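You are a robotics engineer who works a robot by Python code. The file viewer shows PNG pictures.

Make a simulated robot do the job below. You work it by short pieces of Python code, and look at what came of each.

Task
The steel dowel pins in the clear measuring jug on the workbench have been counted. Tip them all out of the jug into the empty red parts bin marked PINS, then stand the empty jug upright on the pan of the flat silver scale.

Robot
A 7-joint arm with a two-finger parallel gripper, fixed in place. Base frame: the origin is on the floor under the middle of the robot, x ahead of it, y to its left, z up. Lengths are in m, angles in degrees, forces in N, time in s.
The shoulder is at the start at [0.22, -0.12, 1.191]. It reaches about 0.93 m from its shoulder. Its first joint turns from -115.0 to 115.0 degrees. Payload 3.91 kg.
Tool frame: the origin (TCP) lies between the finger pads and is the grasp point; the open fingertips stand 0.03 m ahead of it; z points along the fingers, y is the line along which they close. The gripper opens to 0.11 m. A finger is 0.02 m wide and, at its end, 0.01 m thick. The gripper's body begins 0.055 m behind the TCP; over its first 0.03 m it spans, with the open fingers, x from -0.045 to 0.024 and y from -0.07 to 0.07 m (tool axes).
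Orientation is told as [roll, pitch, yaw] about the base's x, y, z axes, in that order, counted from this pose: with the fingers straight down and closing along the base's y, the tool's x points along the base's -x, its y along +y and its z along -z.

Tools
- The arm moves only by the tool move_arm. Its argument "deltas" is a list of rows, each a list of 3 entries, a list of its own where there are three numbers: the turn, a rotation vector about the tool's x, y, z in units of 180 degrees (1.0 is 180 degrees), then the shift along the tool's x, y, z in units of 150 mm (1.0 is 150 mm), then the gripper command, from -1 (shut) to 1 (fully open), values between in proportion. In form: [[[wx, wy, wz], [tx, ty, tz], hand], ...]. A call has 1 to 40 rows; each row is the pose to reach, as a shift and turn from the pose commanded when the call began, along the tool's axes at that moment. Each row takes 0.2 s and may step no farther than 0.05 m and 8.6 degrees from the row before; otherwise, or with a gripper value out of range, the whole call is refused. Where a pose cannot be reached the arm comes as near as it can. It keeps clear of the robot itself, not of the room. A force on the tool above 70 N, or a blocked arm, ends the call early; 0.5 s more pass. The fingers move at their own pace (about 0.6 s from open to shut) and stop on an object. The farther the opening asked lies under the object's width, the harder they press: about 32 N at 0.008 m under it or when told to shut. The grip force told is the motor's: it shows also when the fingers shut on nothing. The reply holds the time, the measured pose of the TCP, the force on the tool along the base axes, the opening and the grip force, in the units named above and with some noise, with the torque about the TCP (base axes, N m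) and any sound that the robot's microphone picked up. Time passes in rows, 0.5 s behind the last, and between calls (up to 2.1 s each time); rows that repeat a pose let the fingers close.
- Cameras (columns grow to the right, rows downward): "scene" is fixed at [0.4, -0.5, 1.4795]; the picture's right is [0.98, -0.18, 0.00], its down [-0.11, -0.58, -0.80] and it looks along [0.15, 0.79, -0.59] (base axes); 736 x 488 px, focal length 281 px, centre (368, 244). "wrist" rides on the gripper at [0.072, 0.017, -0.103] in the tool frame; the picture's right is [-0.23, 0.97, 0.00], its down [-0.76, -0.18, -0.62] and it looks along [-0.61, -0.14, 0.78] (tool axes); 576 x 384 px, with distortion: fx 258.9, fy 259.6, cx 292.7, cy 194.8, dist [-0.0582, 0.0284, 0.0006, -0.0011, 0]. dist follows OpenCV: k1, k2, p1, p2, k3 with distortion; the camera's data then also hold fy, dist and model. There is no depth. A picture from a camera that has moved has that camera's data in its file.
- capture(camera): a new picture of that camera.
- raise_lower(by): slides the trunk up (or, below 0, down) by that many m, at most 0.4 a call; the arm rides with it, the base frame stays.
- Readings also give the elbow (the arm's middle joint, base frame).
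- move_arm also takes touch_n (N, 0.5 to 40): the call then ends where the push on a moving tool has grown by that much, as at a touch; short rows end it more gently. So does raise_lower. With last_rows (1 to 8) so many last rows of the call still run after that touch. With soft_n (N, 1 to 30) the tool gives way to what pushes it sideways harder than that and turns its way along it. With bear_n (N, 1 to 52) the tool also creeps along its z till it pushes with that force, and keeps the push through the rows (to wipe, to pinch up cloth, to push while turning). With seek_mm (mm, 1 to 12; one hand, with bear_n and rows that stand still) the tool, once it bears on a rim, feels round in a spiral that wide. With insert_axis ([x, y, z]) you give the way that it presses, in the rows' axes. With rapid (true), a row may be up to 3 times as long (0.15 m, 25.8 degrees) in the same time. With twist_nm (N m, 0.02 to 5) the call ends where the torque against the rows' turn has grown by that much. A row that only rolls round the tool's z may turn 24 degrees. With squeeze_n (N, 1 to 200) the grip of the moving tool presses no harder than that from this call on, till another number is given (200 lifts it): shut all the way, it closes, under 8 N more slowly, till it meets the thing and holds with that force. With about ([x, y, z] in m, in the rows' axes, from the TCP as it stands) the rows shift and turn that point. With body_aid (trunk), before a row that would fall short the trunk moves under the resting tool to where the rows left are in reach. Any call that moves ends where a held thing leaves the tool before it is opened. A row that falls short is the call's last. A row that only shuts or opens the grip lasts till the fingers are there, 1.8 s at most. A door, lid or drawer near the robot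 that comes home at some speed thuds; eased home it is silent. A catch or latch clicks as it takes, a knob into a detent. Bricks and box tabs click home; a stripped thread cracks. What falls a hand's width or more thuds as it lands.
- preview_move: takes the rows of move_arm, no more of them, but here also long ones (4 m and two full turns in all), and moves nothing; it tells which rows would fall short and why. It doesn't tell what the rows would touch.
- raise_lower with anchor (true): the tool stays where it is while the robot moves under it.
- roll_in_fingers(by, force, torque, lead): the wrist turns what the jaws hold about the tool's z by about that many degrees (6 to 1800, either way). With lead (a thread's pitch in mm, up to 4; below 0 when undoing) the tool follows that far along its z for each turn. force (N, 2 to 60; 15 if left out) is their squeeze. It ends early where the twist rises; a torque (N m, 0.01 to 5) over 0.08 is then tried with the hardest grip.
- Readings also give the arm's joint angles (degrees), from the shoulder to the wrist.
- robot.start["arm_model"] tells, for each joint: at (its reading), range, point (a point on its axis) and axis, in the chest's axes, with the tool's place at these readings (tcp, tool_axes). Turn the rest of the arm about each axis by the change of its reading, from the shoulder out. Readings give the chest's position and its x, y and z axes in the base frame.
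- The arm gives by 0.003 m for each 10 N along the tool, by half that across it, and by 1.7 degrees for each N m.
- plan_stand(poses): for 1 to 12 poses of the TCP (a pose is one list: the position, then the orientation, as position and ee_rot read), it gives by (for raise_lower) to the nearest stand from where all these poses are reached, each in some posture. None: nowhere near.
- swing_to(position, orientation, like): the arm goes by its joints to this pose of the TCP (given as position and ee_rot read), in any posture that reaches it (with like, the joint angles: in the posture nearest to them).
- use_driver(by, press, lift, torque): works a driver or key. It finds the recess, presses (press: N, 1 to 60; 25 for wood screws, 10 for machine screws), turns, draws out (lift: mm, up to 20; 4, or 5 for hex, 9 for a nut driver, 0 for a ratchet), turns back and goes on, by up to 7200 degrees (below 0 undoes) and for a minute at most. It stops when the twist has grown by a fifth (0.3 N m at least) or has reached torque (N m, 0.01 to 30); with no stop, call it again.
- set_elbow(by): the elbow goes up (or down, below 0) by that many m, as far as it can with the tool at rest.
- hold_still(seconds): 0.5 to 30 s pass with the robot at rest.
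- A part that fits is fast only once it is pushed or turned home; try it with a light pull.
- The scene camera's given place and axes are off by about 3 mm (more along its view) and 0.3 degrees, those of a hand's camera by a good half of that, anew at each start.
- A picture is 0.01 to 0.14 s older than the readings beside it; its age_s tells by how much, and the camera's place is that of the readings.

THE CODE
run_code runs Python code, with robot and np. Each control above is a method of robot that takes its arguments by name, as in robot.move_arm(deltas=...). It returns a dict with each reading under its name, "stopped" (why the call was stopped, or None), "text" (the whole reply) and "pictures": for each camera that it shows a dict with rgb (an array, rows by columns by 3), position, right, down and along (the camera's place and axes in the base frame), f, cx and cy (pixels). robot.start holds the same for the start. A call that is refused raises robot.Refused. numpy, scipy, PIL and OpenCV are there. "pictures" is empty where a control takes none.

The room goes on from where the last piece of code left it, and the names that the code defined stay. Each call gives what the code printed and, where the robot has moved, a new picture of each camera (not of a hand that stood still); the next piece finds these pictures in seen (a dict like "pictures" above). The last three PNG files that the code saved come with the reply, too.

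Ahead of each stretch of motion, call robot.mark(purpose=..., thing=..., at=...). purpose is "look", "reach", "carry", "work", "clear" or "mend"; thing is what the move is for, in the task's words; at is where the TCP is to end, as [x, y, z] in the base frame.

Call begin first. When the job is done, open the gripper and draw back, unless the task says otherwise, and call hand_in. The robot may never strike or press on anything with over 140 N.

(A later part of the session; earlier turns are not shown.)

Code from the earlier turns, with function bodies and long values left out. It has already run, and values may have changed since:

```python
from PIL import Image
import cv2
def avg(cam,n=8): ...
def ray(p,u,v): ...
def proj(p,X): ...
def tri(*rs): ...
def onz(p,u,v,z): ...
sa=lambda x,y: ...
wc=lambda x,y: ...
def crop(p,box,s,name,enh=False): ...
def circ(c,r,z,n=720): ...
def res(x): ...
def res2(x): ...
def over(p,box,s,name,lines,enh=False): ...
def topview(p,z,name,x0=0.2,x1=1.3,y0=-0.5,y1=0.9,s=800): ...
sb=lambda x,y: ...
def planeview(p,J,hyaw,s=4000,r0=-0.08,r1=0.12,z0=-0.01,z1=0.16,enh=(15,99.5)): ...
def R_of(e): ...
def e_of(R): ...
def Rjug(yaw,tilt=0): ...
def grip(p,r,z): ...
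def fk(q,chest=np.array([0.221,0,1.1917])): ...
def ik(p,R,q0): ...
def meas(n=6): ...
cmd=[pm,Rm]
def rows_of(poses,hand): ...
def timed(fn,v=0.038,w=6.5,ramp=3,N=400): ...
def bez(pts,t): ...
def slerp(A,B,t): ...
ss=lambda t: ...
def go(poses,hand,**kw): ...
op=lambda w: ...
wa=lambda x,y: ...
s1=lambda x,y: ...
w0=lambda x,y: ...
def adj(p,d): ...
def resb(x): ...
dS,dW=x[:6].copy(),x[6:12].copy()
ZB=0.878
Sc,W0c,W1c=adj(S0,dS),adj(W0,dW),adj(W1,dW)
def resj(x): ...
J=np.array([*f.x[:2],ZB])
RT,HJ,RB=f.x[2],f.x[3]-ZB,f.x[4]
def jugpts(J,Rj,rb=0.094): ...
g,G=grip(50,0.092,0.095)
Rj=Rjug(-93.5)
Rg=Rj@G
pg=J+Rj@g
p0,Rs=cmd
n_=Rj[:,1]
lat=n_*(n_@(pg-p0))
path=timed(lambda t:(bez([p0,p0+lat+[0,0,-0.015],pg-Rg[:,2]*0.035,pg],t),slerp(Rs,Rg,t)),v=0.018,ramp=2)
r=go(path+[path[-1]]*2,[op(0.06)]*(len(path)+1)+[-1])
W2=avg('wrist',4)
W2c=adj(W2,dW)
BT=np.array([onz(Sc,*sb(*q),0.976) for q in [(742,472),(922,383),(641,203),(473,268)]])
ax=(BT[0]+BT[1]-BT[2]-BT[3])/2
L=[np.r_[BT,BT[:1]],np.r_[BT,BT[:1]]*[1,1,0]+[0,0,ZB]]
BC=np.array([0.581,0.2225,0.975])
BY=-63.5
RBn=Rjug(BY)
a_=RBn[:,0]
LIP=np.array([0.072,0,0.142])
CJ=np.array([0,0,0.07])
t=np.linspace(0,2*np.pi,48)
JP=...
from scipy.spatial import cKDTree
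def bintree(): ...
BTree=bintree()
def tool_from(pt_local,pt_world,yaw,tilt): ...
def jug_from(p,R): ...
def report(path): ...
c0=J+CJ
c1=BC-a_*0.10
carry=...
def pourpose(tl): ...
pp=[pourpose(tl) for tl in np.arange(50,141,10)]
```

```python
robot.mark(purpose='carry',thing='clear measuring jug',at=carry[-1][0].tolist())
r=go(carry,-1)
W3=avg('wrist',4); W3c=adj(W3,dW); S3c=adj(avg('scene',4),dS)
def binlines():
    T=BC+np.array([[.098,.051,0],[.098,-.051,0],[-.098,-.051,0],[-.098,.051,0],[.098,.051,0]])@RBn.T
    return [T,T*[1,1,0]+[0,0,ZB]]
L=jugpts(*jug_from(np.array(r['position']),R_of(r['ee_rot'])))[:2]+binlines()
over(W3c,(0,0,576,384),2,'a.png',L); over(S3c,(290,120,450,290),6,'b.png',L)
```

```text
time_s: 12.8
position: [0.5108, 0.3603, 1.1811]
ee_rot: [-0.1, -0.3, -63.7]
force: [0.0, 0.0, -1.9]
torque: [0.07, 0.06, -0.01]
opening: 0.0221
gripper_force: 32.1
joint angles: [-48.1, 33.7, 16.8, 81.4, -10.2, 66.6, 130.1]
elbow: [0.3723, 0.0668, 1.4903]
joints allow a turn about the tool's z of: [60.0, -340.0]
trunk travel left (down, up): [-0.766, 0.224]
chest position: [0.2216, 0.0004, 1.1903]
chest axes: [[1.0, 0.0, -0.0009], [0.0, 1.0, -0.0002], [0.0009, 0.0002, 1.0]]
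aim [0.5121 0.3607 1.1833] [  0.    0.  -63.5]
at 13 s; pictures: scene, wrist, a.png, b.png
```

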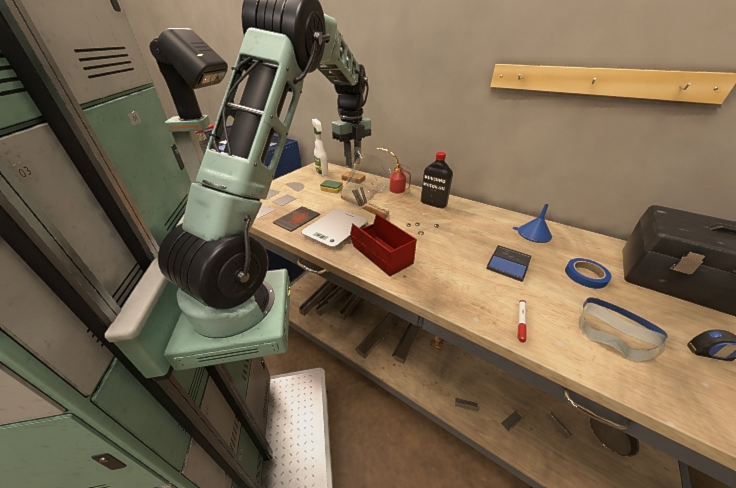

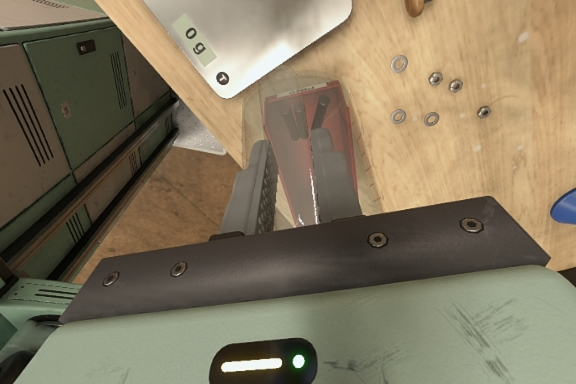

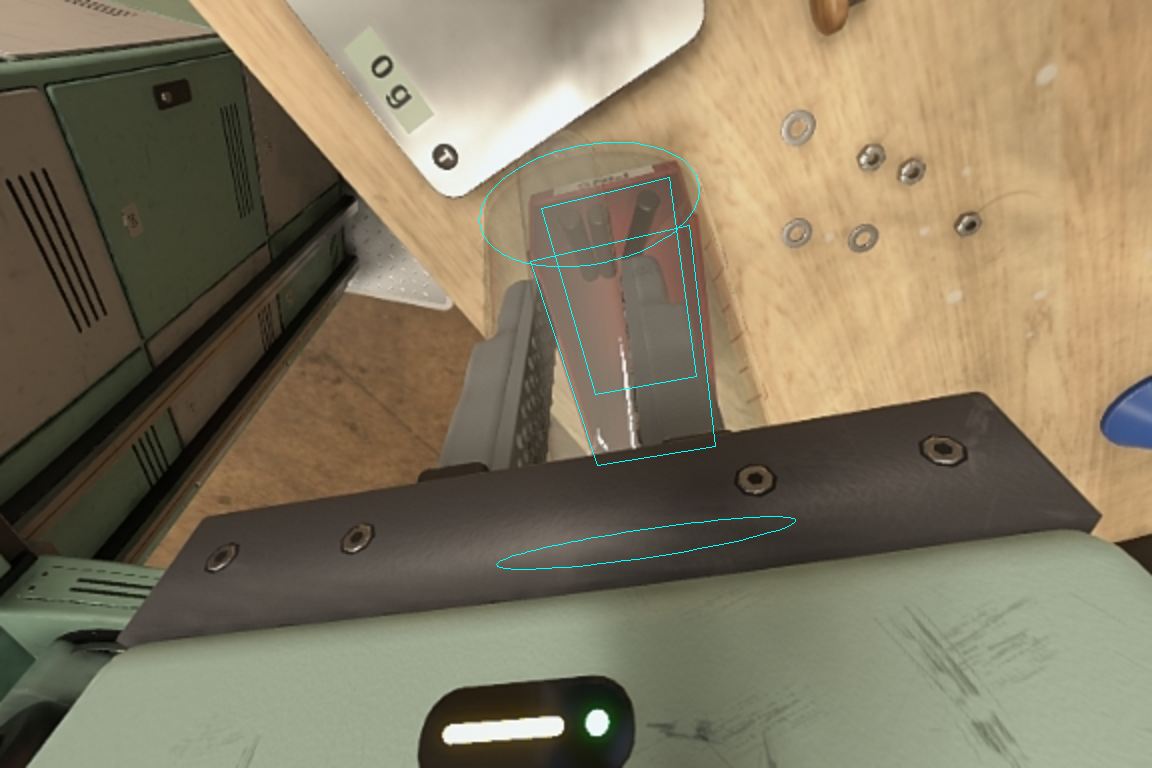

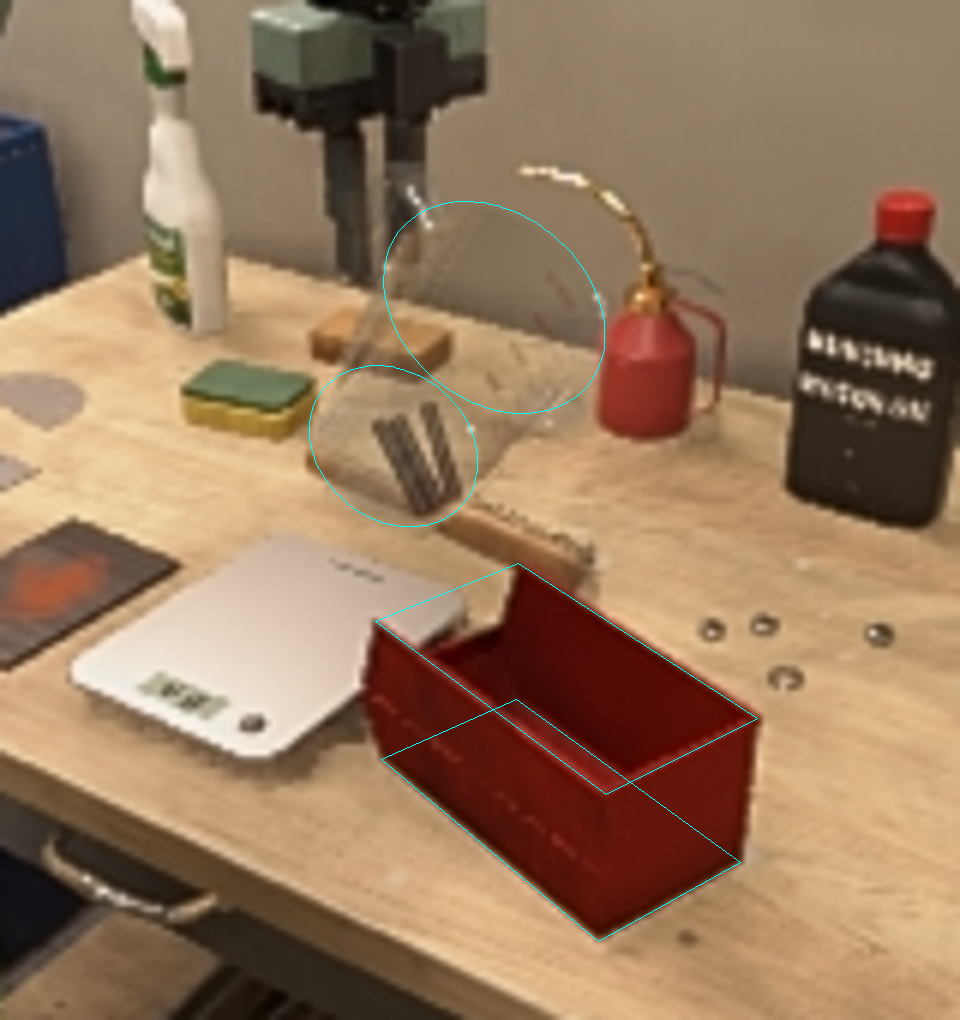

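```python
def pourpose(tl):
    from scipy.interpolate import PchipInterpolator as PI
    z=float(PI([40,55,70,85,100,120,140],[1.114,1.065,1.02,0.985,0.970,0.966,0.968])(tl)); u=float(PI([40,85,140],[0.0014,-0.022,-0.022])(tl))
    q=BC+a_*u; q[2]=z; return tool_from(LIP,q,BY,tl)
tl=40+np.cumsum([2,3.5,5,5,5,5,5,5,4,3.5,3,2.5]+[2]*17+[1.5,1]); print(tl)
pour=[pourpose(t) for t in tl]
robot.mark(purpose='work',thing='steel dowel pins into the red parts bin',at=pour[-1][0].tolist())
r=go(pour,-1)
W4c=adj(avg('wrist',4),dW); S4c=adj(avg('scene',4),dS)
L=jugpts(*jug_from(np.array(r['position']),R_of(r['ee_rot'])))[:2]+binlines()
crop(W4c,(160,0,440,240),4,'a.png'); over(S4c,(290,140,470,300),6,'b.png',L)
im=crop(W3c,(250,70,360,130),8,'c.png'); im.rotate(180).save('c.png')
```

```text
[ 42.   45.5  50.5  55.5  60.5  65.5  70.5  75.5  79.5  83.   86.   88.5
  90.5  92.5  94.5  96.5  98.5 100.5 102.5 104.5 106.5 108.5 110.5 112.5
 114.5 116.5 118.5 120.5 122.5 124.  125. ]
time_s: 20.0
position: [0.5954, 0.1919, 1.1268]
ee_rot: [-3.0, 84.7, -66.4]
force: [0.3, -0.1, -2.7]
torque: [-0.13, -0.05, 0.01]
opening: 0.0221
gripper_force: 31.6
joint angles: [27.1, 67.9, 61.8, 108.2, 37.8, 50.1, 51.8]
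elbow: [0.5571, -0.2528, 1.3194]
joints allow a turn about the tool's z of: [140.0, -220.0]
trunk travel left (down, up): [-0.766, 0.224]
chest position: [0.2208, -0.0002, 1.1908]
chest axes: [[1.0, 0.0, -0.0012], [0.0, 1.0, 0.0005], [0.0012, -0.0005, 1.0]]
aim [0.596  0.1925 1.1274] [  0.   85.  -63.5]
at 20 s; pictures: scene, wrist, a.png, b.png, c.png
```

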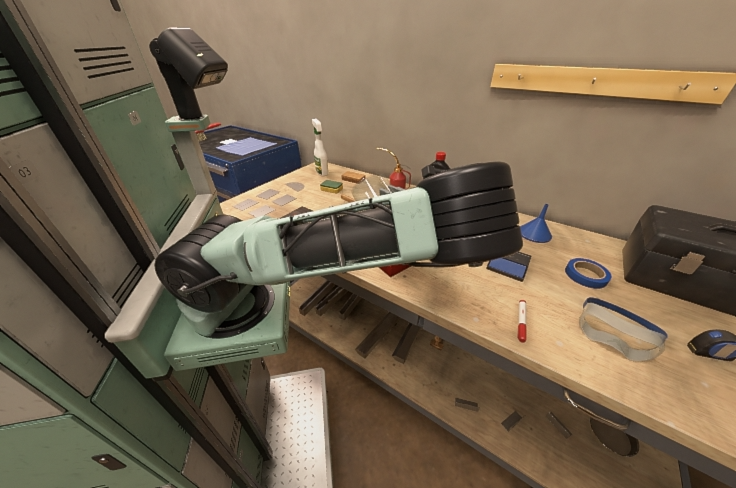

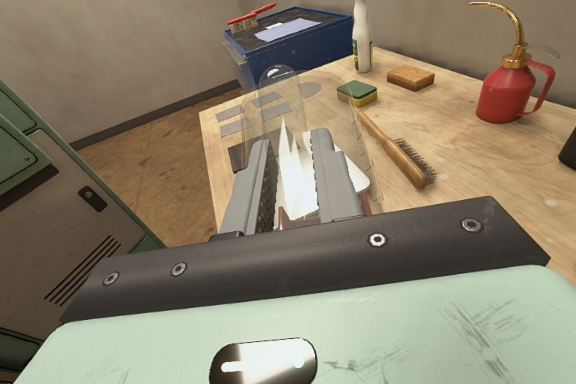

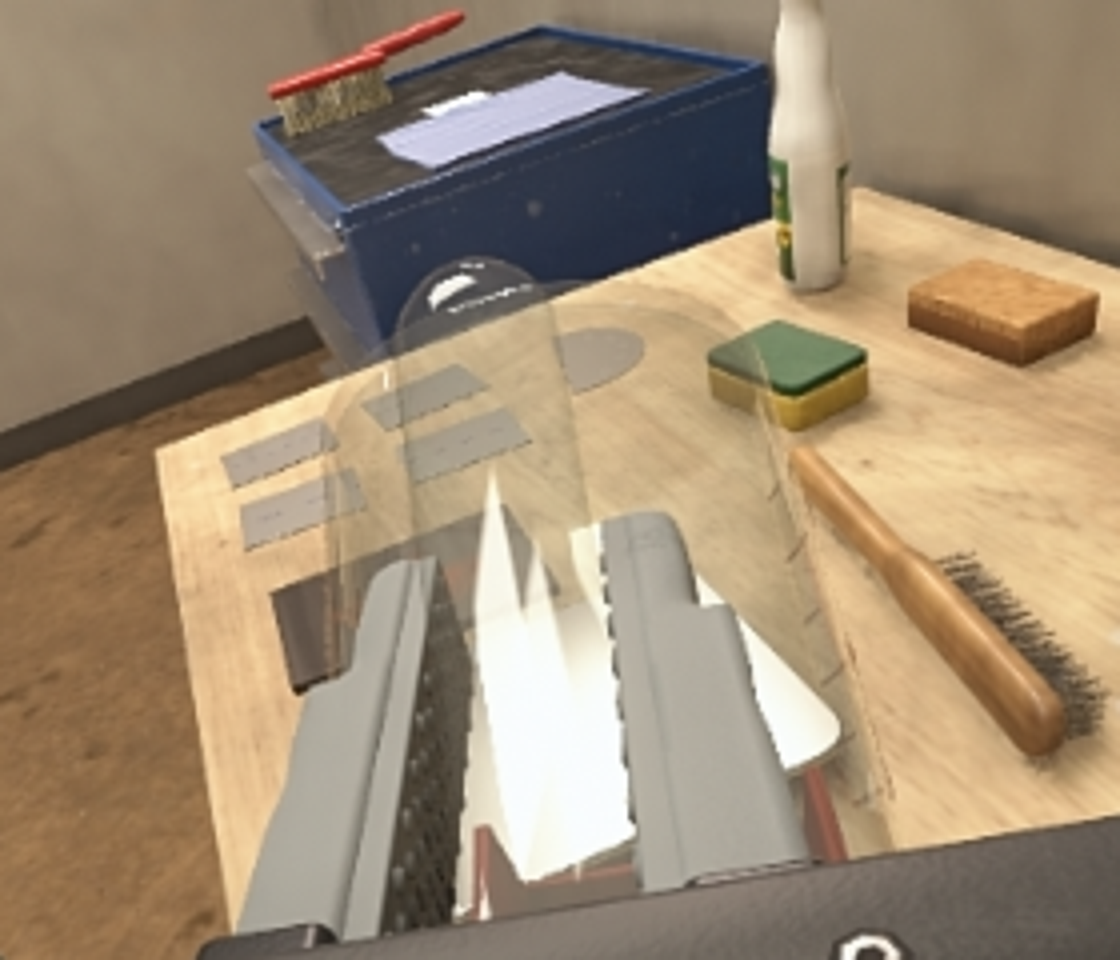

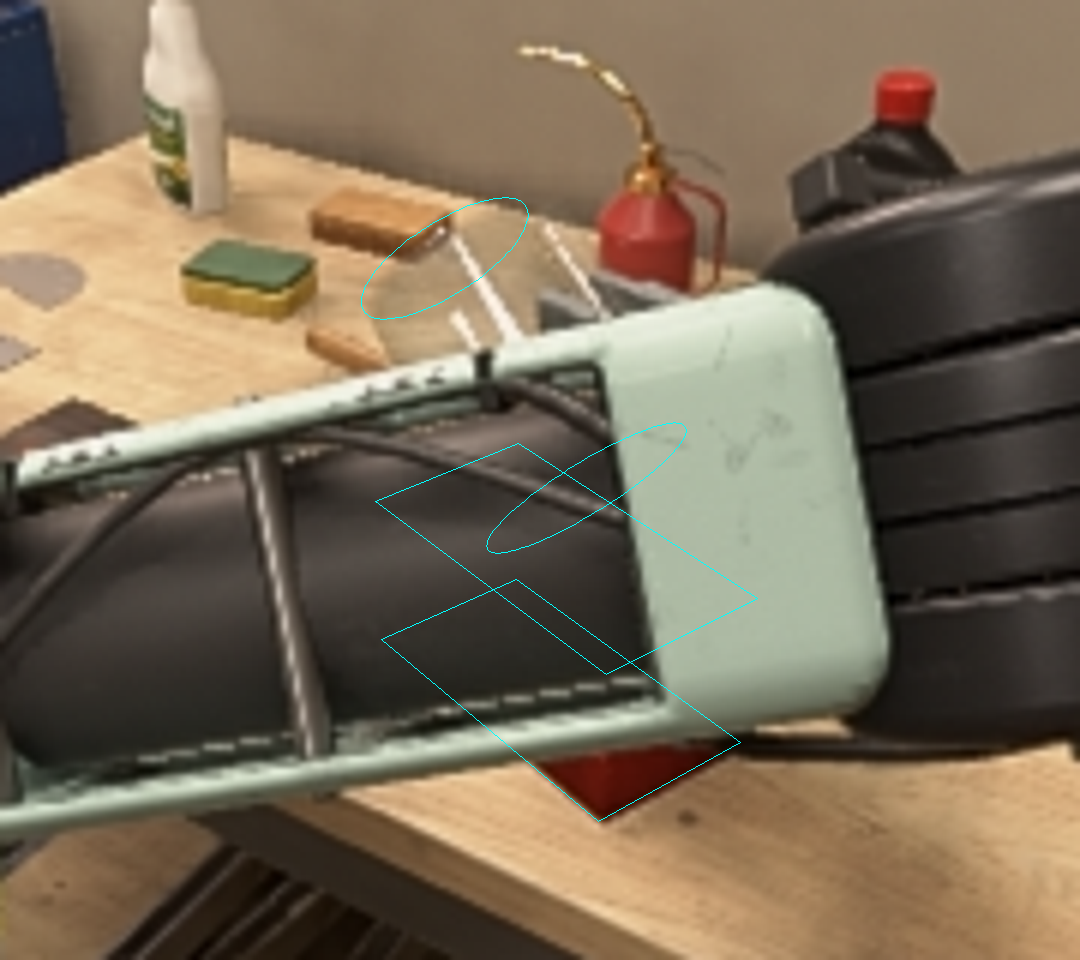

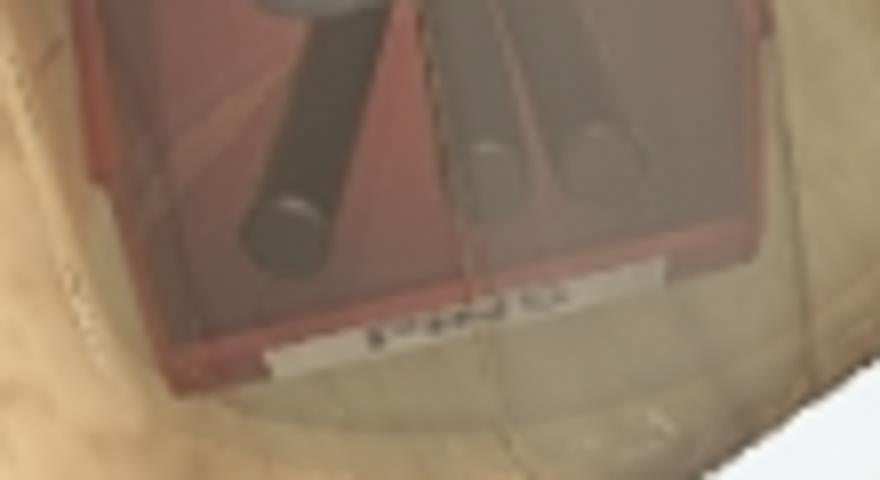

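```python
o,Rj4=jug_from(np.array(r['position']),R_of(r['ee_rot']))
t=np.linspace(-.6,.6,20)
L=[o+np.stack([(0.046+0.06*z)*np.cos(t),(0.046+0.06*z)*np.sin(t),0*t+z],1)@Rj4.T for z in np.arange(0,0.15,0.02)]
over(W4c,(240,110,380,260),6,'a.png',L)
crop(W3c,(130,0,370,110),5,'b.png')
print('tare',tri(ray(Sc,*sb(330,388)),ray(W3c,445/2-.5,157/2-.5)))
print('display',tri(ray(Sc,*sb(248,356)),ray(W3c,389/2-.5,81/2-.5)))
zs=tri(ray(Sc,*sb(330,388)),ray(W3c,445/2-.5,157/2-.5))[0][2]
ims=[]
for p in (Sc,W3c):
    topview(p,zs,'c.png',x0=0.28,x1=0.62,y0=0.24,y1=0.58,s=1700); ims.append(np.array(Image.open('c.png')))
Image.fromarray(np.concatenate(ims,1)).save('c.png')
```

```text
tare (array([0.4188, 0.3151, 0.8958]), [0.0006579354393435601, 0.0006579354393435561])
display (array([0.379 , 0.3551, 0.8937]), [0.0009772717563975273, 0.000977271756397419])
at 20 s; pictures: a.png, b.png, c.png
```

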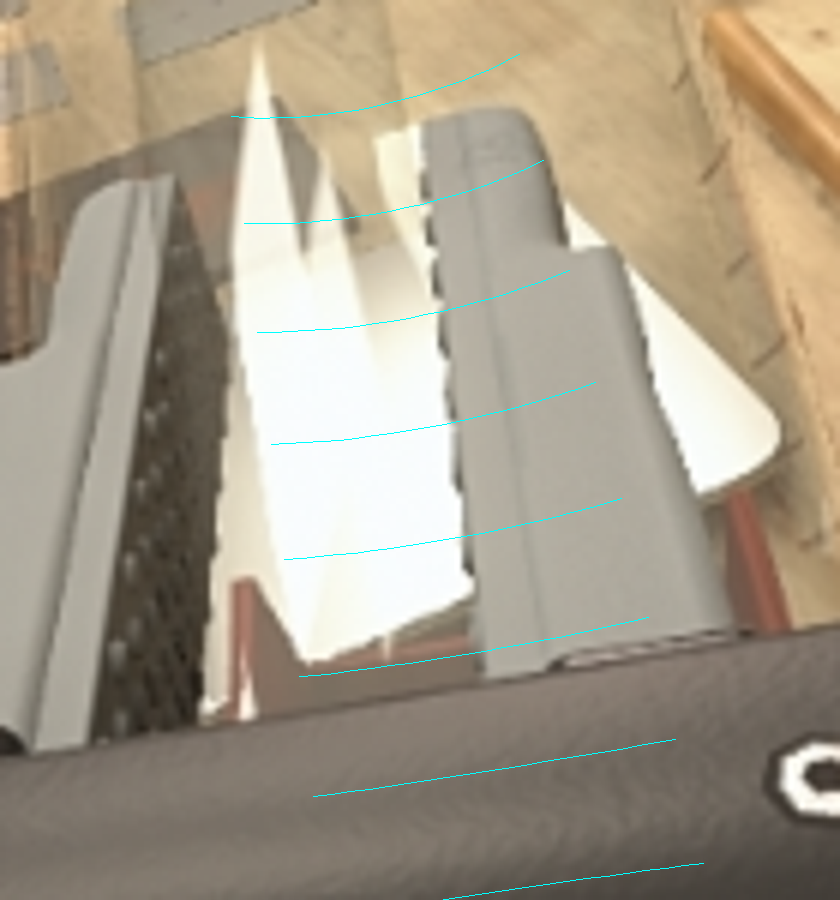

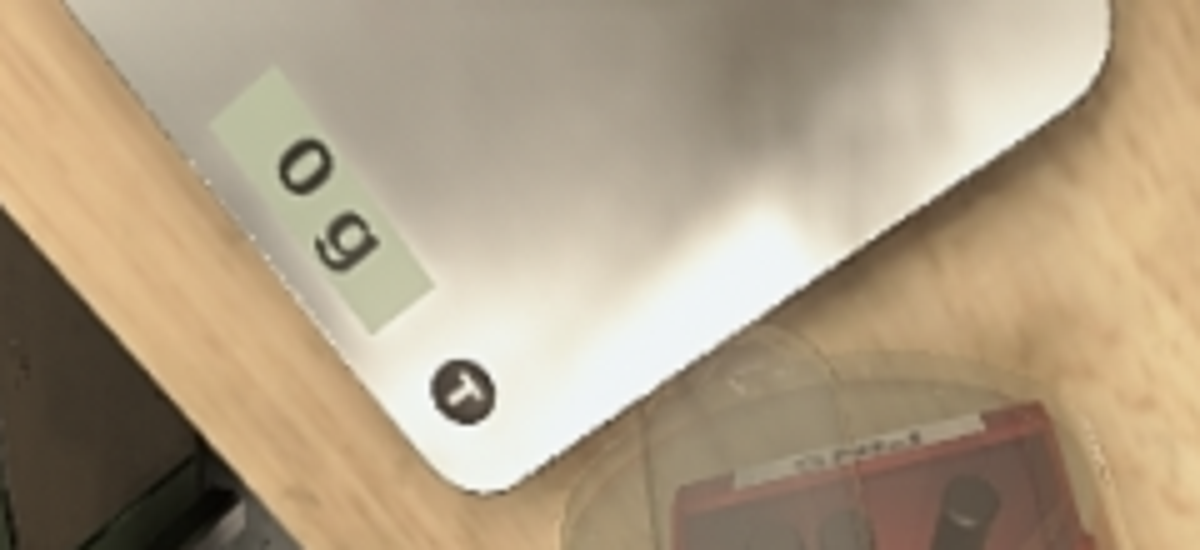

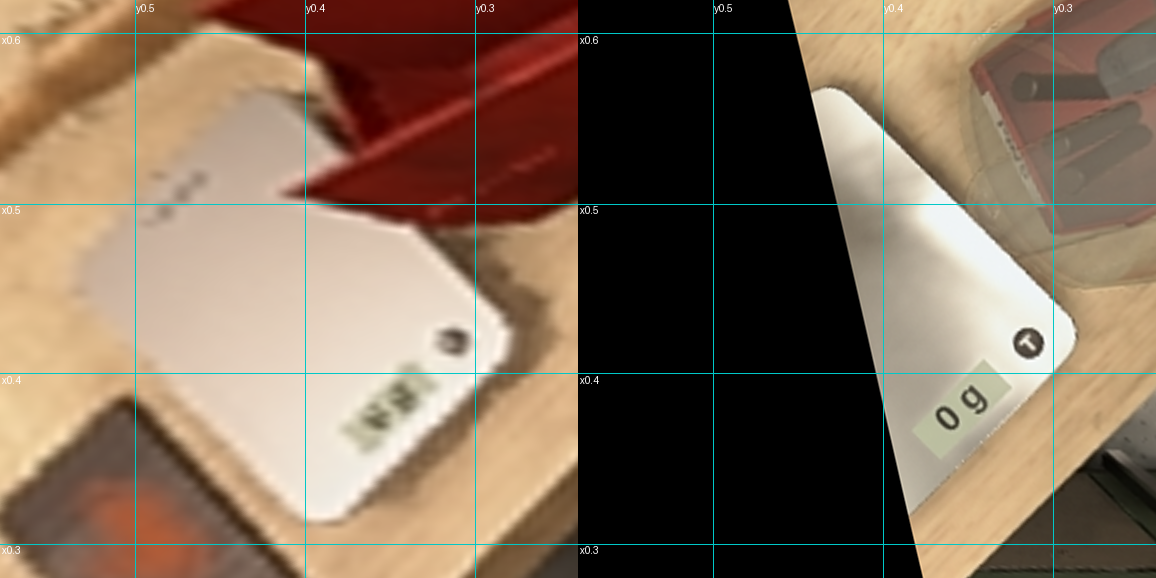

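```python
SP=np.array([0.450,0.420,0.895]); SY=-32
o,Rj4=jug_from(*cmd); cs=o+Rj4@CJ; ce=SP+CJ+[0,0,0.015]
def back(t):
    return tool_from(CJ,bez([cs,cs+[0,0,.045]-a_*.04,ce+[0,0,.14],ce+[0,0,.10],ce],t),BY+(SY-BY)*ss((t-.1)/.65),125*(1-np.clip(t/.8,0,1))**1.3)
full=timed(back,v=0.028,w=6.5); report(full)
print(len(full),robot.preview_move(deltas=rows_of(full,-1))['text'])
# where does the hand camera see the bin floor along this path?
pm,Rm=np.array(r['position']),R_of(r['ee_rot'])
camT={k:Rm.T@(W4c[k]-(pm if k=='position' else 0)) for k in('position','right','down','along')}
def camat(p,R):
    q=dict(W4c)
    for k,v in camT.items(): q[k]=R@v+(p if k=='position' else 0)
    return q
ims=[]
for t in(.3,.4,.5,.6):
    over(camat(*back(t)),(0,0,576,300),1,'a.png',binlines()); ims.append(np.array(Image.open('a.png')))
Image.fromarray(np.concatenate([np.concatenate(ims[:2],1),np.concatenate(ims[2:],1)],0)).save('a.png')
```

```text
[0.5946 0.1952 1.1308] tilt 123 low 0.968 bin gap 0.018 lip [-0.0205 -0.     -0.007 ]
[0.5916 0.2009 1.1374] tilt 120 low 0.972 bin gap 0.022 lip [-0.0179 -0.0001 -0.003 ]
[0.5866 0.2104 1.1468] tilt 115 low 0.978 bin gap 0.029 lip [-0.0146 -0.0004  0.0035]
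[0.5789 0.2245 1.1581] tilt 109 low 0.988 bin gap 0.037 lip [-0.0118 -0.001   0.0128]
[0.5702 0.24   1.1681] tilt 103 low 0.998 bin gap 0.046 lip [-0.0105 -0.0019  0.0228]
[0.5609 0.2567 1.1765] tilt 96 low 1.008 bin gap 0.056 lip [-0.0108 -0.0025  0.0333]
[0.5509 0.2743 1.1833] tilt 90 low 1.019 bin gap 0.064 lip [-0.0127 -0.0027  0.0444]
[0.5403 0.2924 1.1885] tilt 84 low 1.031 bin gap 0.072 lip [-0.016  -0.0024  0.0556]
[0.5291 0.3106 1.1919] tilt 77 low 1.032 bin gap 0.074 lip [-0.0208 -0.0013  0.067 ]
[0.5173 0.3285 1.1938] tilt 71 low 1.029 bin gap 0.076 lip [-0.0269  0.0003  0.0783]
[0.5049 0.3459 1.1939] tilt 65 low 1.025 bin gap 0.078 lip [-0.0344  0.0024  0.0895]
[0.492  0.3625 1.1924] tilt 59 low 1.022 bin gap 0.080 lip [-0.043   0.005   0.1002]
[0.4787 0.3781 1.1894] tilt 53 low 1.018 bin gap 0.082 lip [-0.0529  0.0078  0.1105]
[0.4653 0.3925 1.1847] tilt 48 low 1.016 bin gap 0.084 lip [-0.0637  0.0106  0.1202]
[0.4517 0.4056 1.1785] tilt 42 low 1.013 bin gap 0.085 lip [-0.0755  0.0133  0.1291]
[0.4383 0.4175 1.1706] tilt 36 low 1.010 bin gap 0.086 lip [-0.0881  0.0157  0.1371]
[0.4252 0.4279 1.161 ] tilt 30 low 1.007 bin gap 0.087 lip [-0.1014  0.0175  0.1441]
[0.4127 0.4371 1.1494] tilt 24 low 1.004 bin gap 0.087 lip [-0.1151  0.0185  0.1497]
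[0.401  0.445  1.1357] tilt 18 low 1.001 bin gap 0.086 lip [-0.1291  0.0184  0.1536]
[0.3904 0.452  1.1193] tilt 12 low 0.996 bin gap 0.085 lip [-0.1431  0.0171  0.1552]
[0.3814 0.4585 1.0989] tilt 6 low 0.989 bin gap 0.083 lip [-0.1567  0.0141  0.1534]
[0.375  0.4648 1.0734] tilt 0 low 0.978 bin gap 0.082 lip [-0.1687  0.0096  0.1446]
[0.3725 0.468  1.0462] tilt 0 low 0.951 bin gap 0.077 lip [-0.1729  0.0087  0.1182]
[0.372  0.4687 1.0256] tilt 0 low 0.931 bin gap 0.075 lip [-0.1737  0.0085  0.0976]
[0.372  0.4687 1.0119] tilt 0 low 0.917 bin gap 0.074 lip [-0.1738  0.0085  0.0839]
[0.372  0.4688 1.005 ] tilt 0 low 0.910 bin gap 0.074 lip [-0.1738  0.0085  0.077 ]
26 every row is in reach
at 20 s; pictures: scene, wrist, a.png
```

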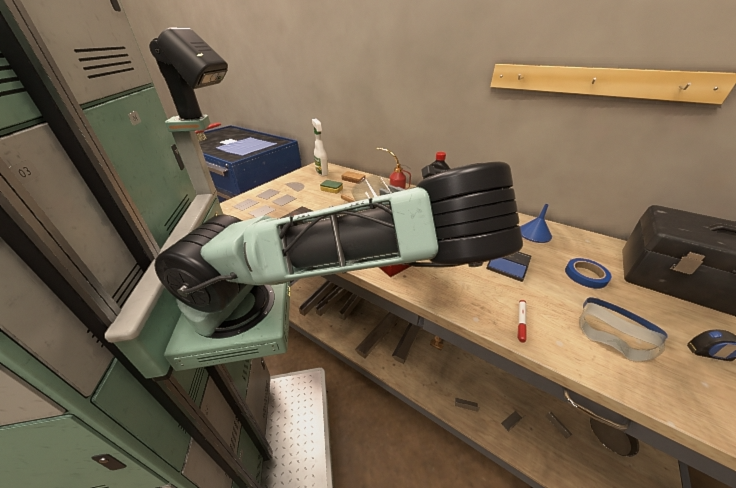

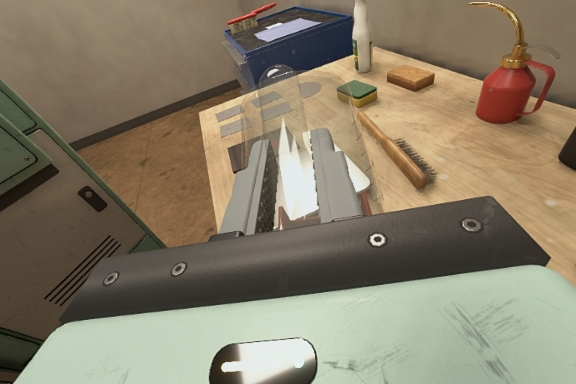

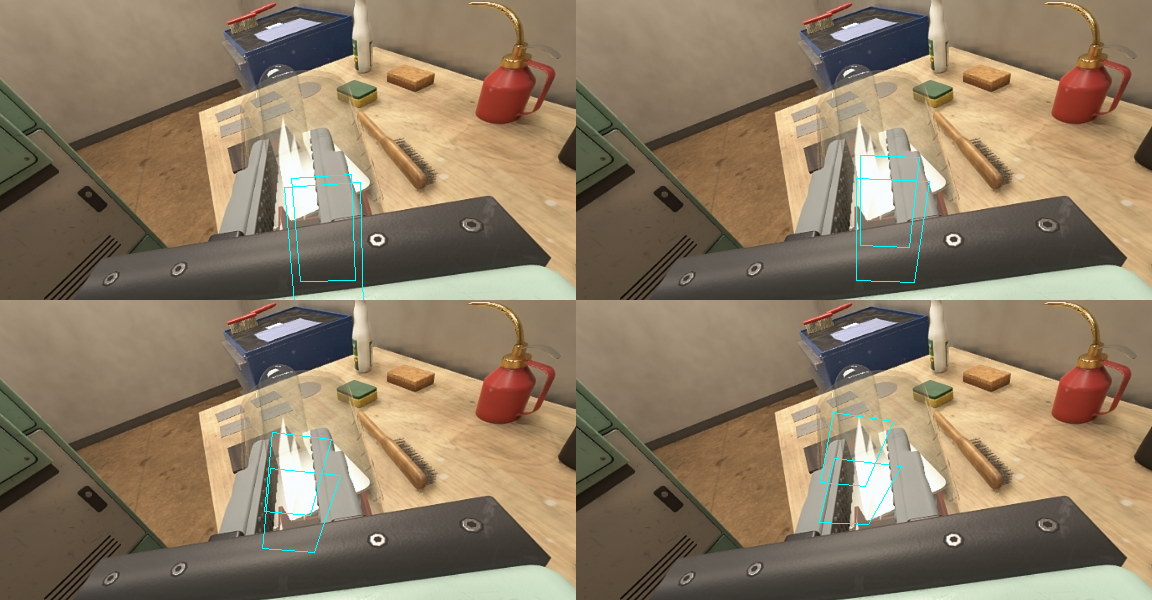

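```python
pl=tool_from(np.zeros(3),SP,SY,0)
robot.mark(purpose='carry',thing='empty jug to the flat silver scale',at=pl[0].tolist())
r=go(timed(lambda t:back(0.5*t),v=0.028,w=6.5,ramp=2),-1)
W5c=adj(avg('wrist',8),dW); S5c=adj(avg('scene',6),dS)
crop(W5c,(235,100,375,240),7,'a.png',(1,97)); 
L=jugpts(*jug_from(np.array(r['position']),R_of(r['ee_rot'])))[:2]+binlines()
over(S5c,(280,120,450,290),6,'b.png',L)
over(W5c,(0,0,576,384),2,'c.png',L+[circ(SP,RB,SP[2])])
```

```text
time_s: 24.6
position: [0.4354, 0.4192, 1.1672]
ee_rot: [-0.1, -5.0, -42.4]
force: [0.3, -0.7, -1.2]
torque: [0.02, 0.07, 0.03]
opening: 0.0221
gripper_force: 32.1
joint angles: [-55.9, 39.1, 23.3, 76.3, -20.1, 70.7, 124.5]
elbow: [0.3568, 0.1105, 1.4629]
joints allow a turn about the tool's z of: [60.0, -320.0]
trunk travel left (down, up): [-0.766, 0.224]
chest position: [0.2205, 0.0005, 1.1906]
chest axes: [[1.0, 0.0001, -0.0008], [-0.0001, 1.0, -0.0002], [0.0008, 0.0002, 1.0]]
aim [0.4358 0.4195 1.1689] [  0.      -5.0739 -42.3949]
at 25 s; pictures: scene, wrist, a.png, b.png, c.png
```

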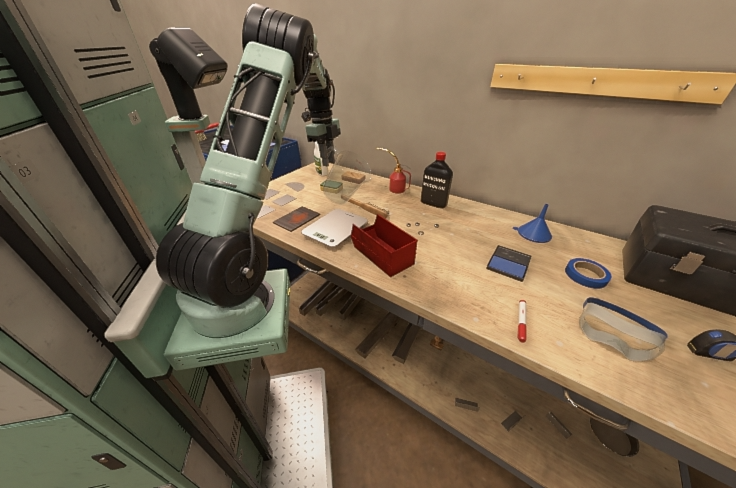

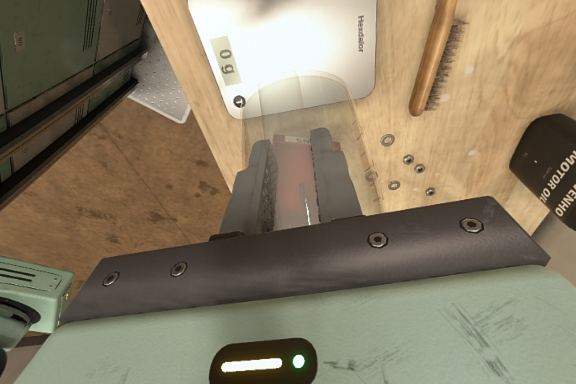

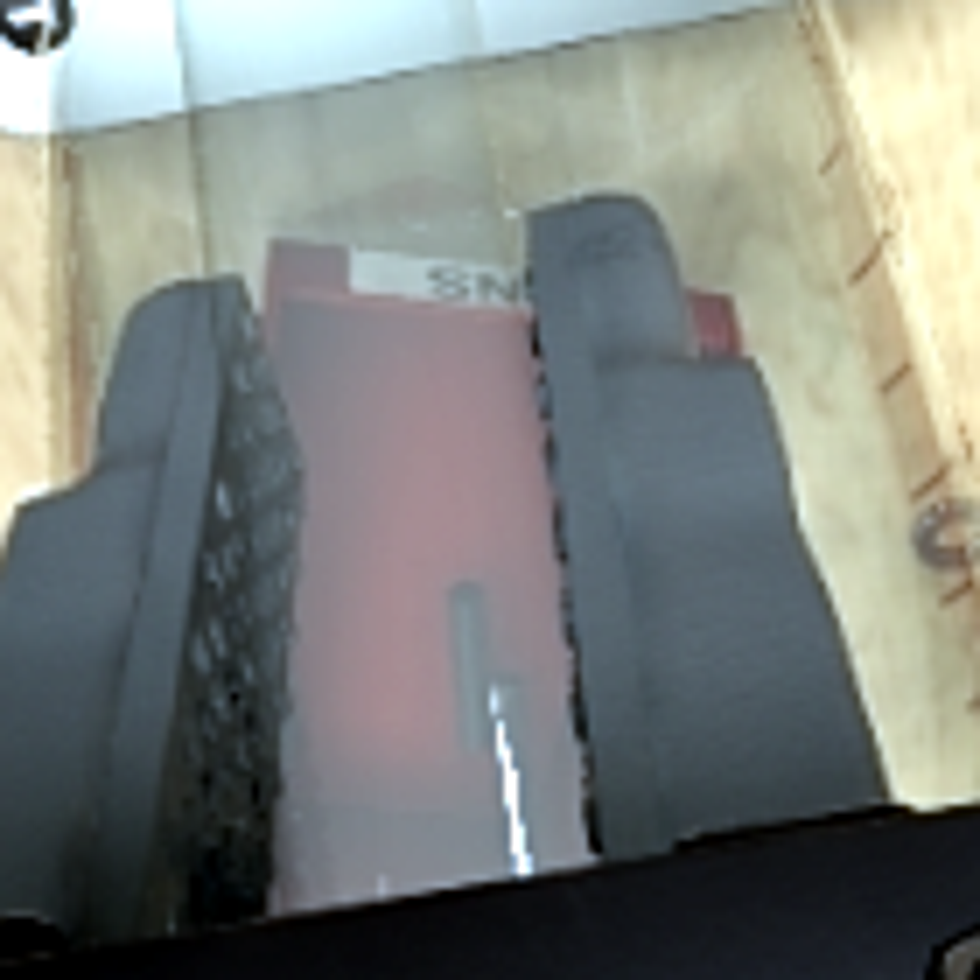

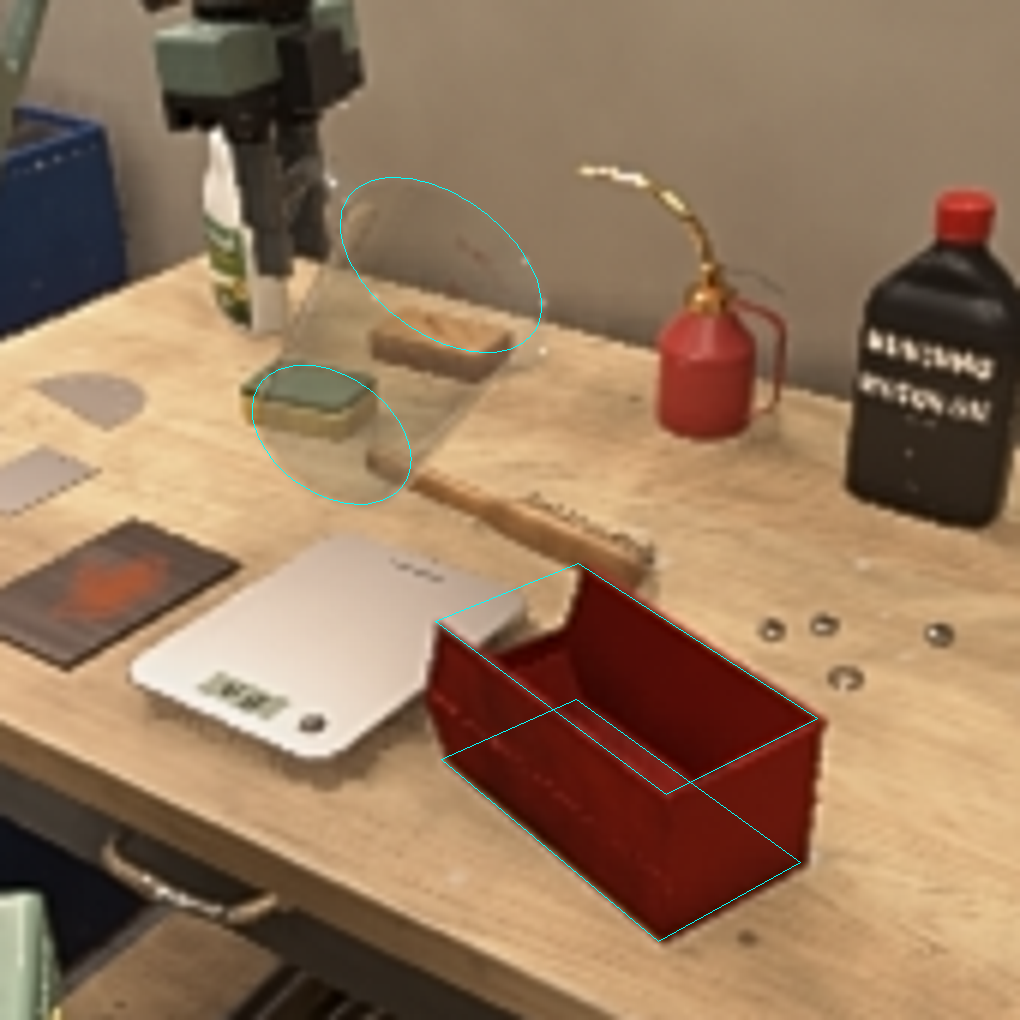

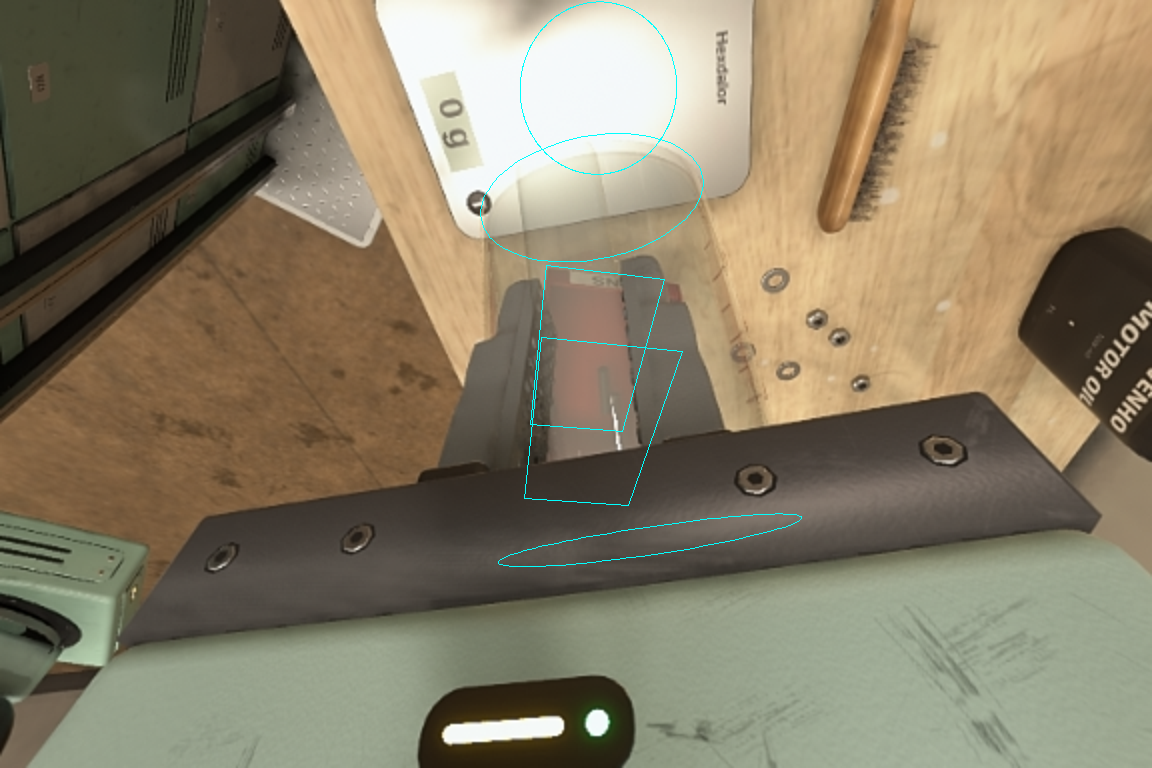

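```python
A=np.mean([robot.capture(camera='wrist')['pictures']['wrist']['rgb'].astype(float) for i in range(16)],0)
def nrm(a,lo=2,hi=98):
    l,h=np.percentile(a,[lo,hi]); return np.clip((a-l)/(h-l),0,1)*255
c=A[172:226,280:322]
out=np.concatenate([cv2.resize(x,None,fx=14,fy=14,interpolation=cv2.INTER_CUBIC) for x in (nrm(c[...,0]-c[...,1]),nrm(c[...,0],18,97))],1)
Image.fromarray(np.clip(out,0,255).astype(np.uint8)).save('a.png')
a,b=S5c['rgb'].astype(float),S3c['rgb'].astype(float)
d=np.abs(a*np.median(b)/np.median(a)-b).max(2); Image.fromarray(np.clip(d*5,0,255).astype(np.uint8)).resize((1472,976)).save('b.png')
```

```text
at 25 s; pictures: a.png, b.png
```

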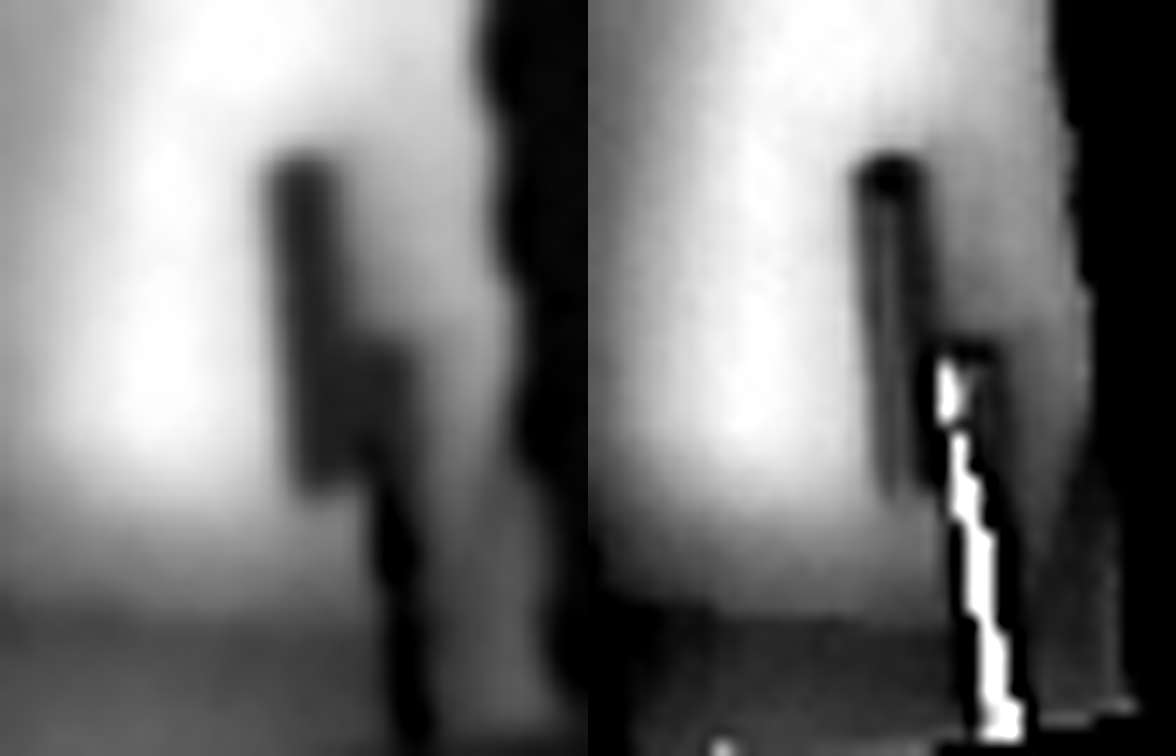

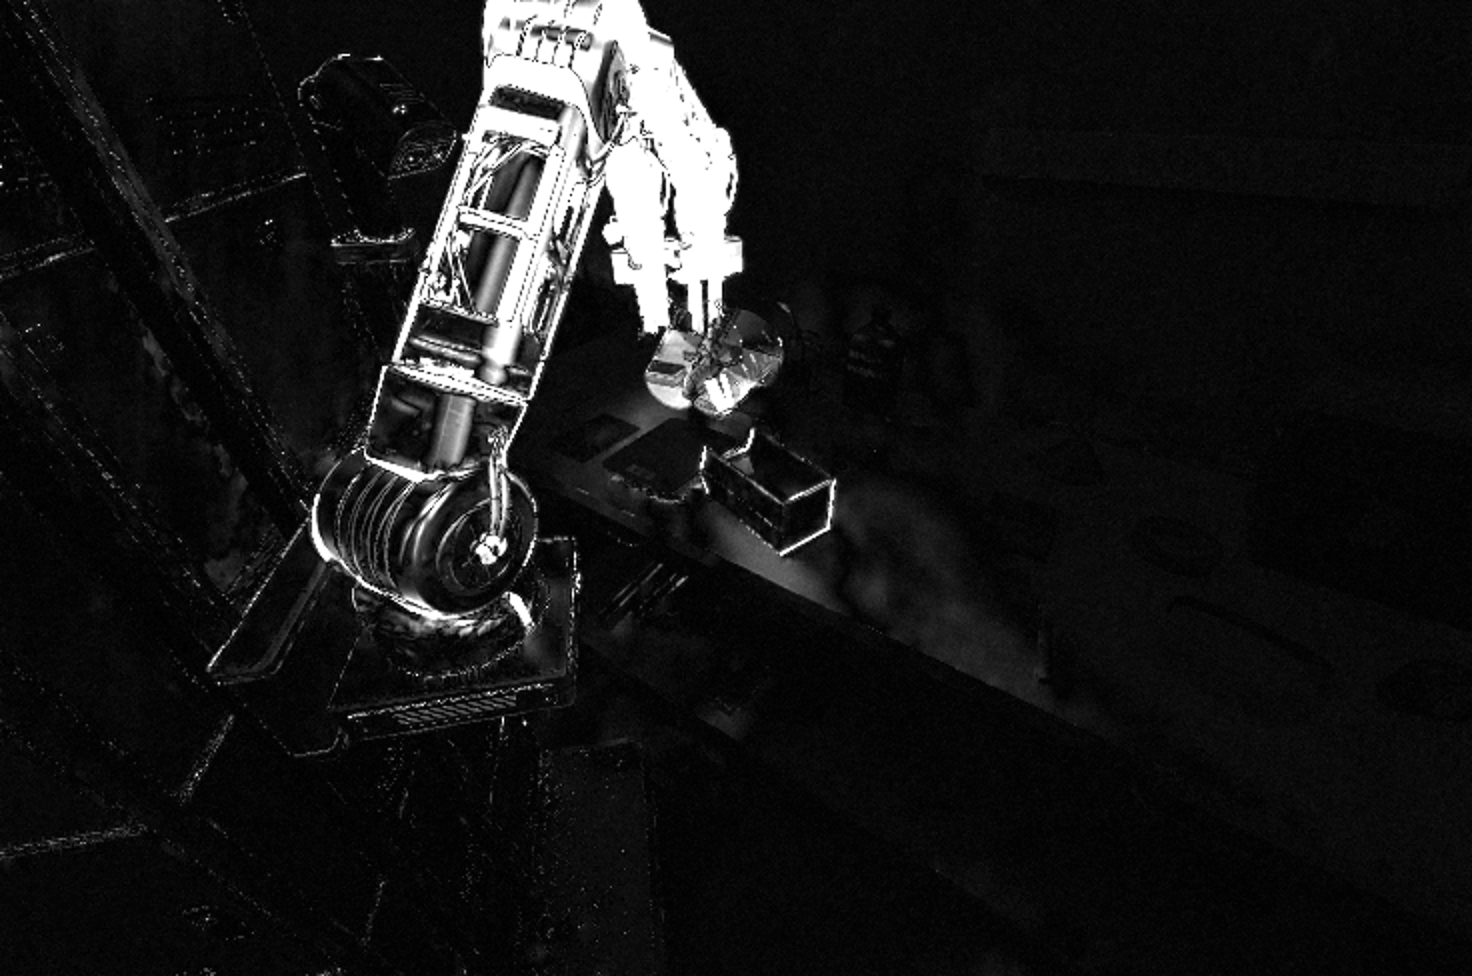

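```python
robot.mark(purpose='carry',thing='empty jug to the flat silver scale',at=pl[0].tolist())
def seg(t):
    p,R=back(0.5+0.5*t); return p-[0,0,0.007*t],R
r=go(timed(seg,v=0.026,w=6.0,ramp=3),-1)
p0,Rs=cmd
r=go([(p0-[0,0,d],Rs) for d in np.arange(0.002,0.0121,0.002)],-1,touch_n=2.5)
W6c=adj(avg('wrist',4),dW); S6c=adj(avg('scene',4),dS)
L=jugpts(SP,Rjug(SY))[:2]
over(S6c,(280,140,420,280),7,'b.png',L); over(W6c,(100,0,480,260),3,'a.png',L)
```

```text
time_s: 27.4
position: [0.3714, 0.4681, 0.9955]
ee_rot: [-0.1, -40.2, -31.8]
force: [0.1, 0.4, -0.7]
torque: [0.03, 0.11, 0.02]
opening: 0.0217
gripper_force: 32.4
joint angles: [-80.6, 65.4, 12.6, 60.8, -45.7, 82.8, 137.9]
elbow: [0.2703, 0.2388, 1.3156]
joints allow a turn about the tool's z of: [40.0, -320.0]
trunk travel left (down, up): [-0.766, 0.224]
chest position: [0.2202, 0.0008, 1.1901]
chest axes: [[1.0, 0.0, -0.0005], [0.0, 1.0, -0.0005], [0.0005, 0.0005, 1.0]]
aim [0.372  0.4688 0.998 ] [ -0. -40. -32.]
time_s: 28.8
position: [0.3715, 0.4678, 0.9911]
ee_rot: [0.0, -40.3, -31.8]
force: [0.2, 0.7, -0.3]
torque: [0.09, 0.04, -0.02]
opening: 0.0215
gripper_force: 32.1
joint angles: [-80.8, 65.8, 12.3, 60.8, -45.8, 82.4, 138.2]
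elbow: [0.2723, 0.2392, 1.3149]
joints allow a turn about the tool's z of: [40.0, -320.0]
trunk travel left (down, up): [-0.766, 0.224]
chest position: [0.2202, 0.0008, 1.1901]
chest axes: [[1.0, 0.0, -0.0005], [0.0, 1.0, -0.0005], [0.0005, 0.0005, 1.0]]
stopped in row 5: the force on the tool changed by as much as was asked; the commanded pose now lies on the row's line, as far along as the tool got
aim [0.372  0.4688 0.986 ] [ -0. -40. -32.]
at 29 s; pictures: scene, wrist, b.png, a.png
```

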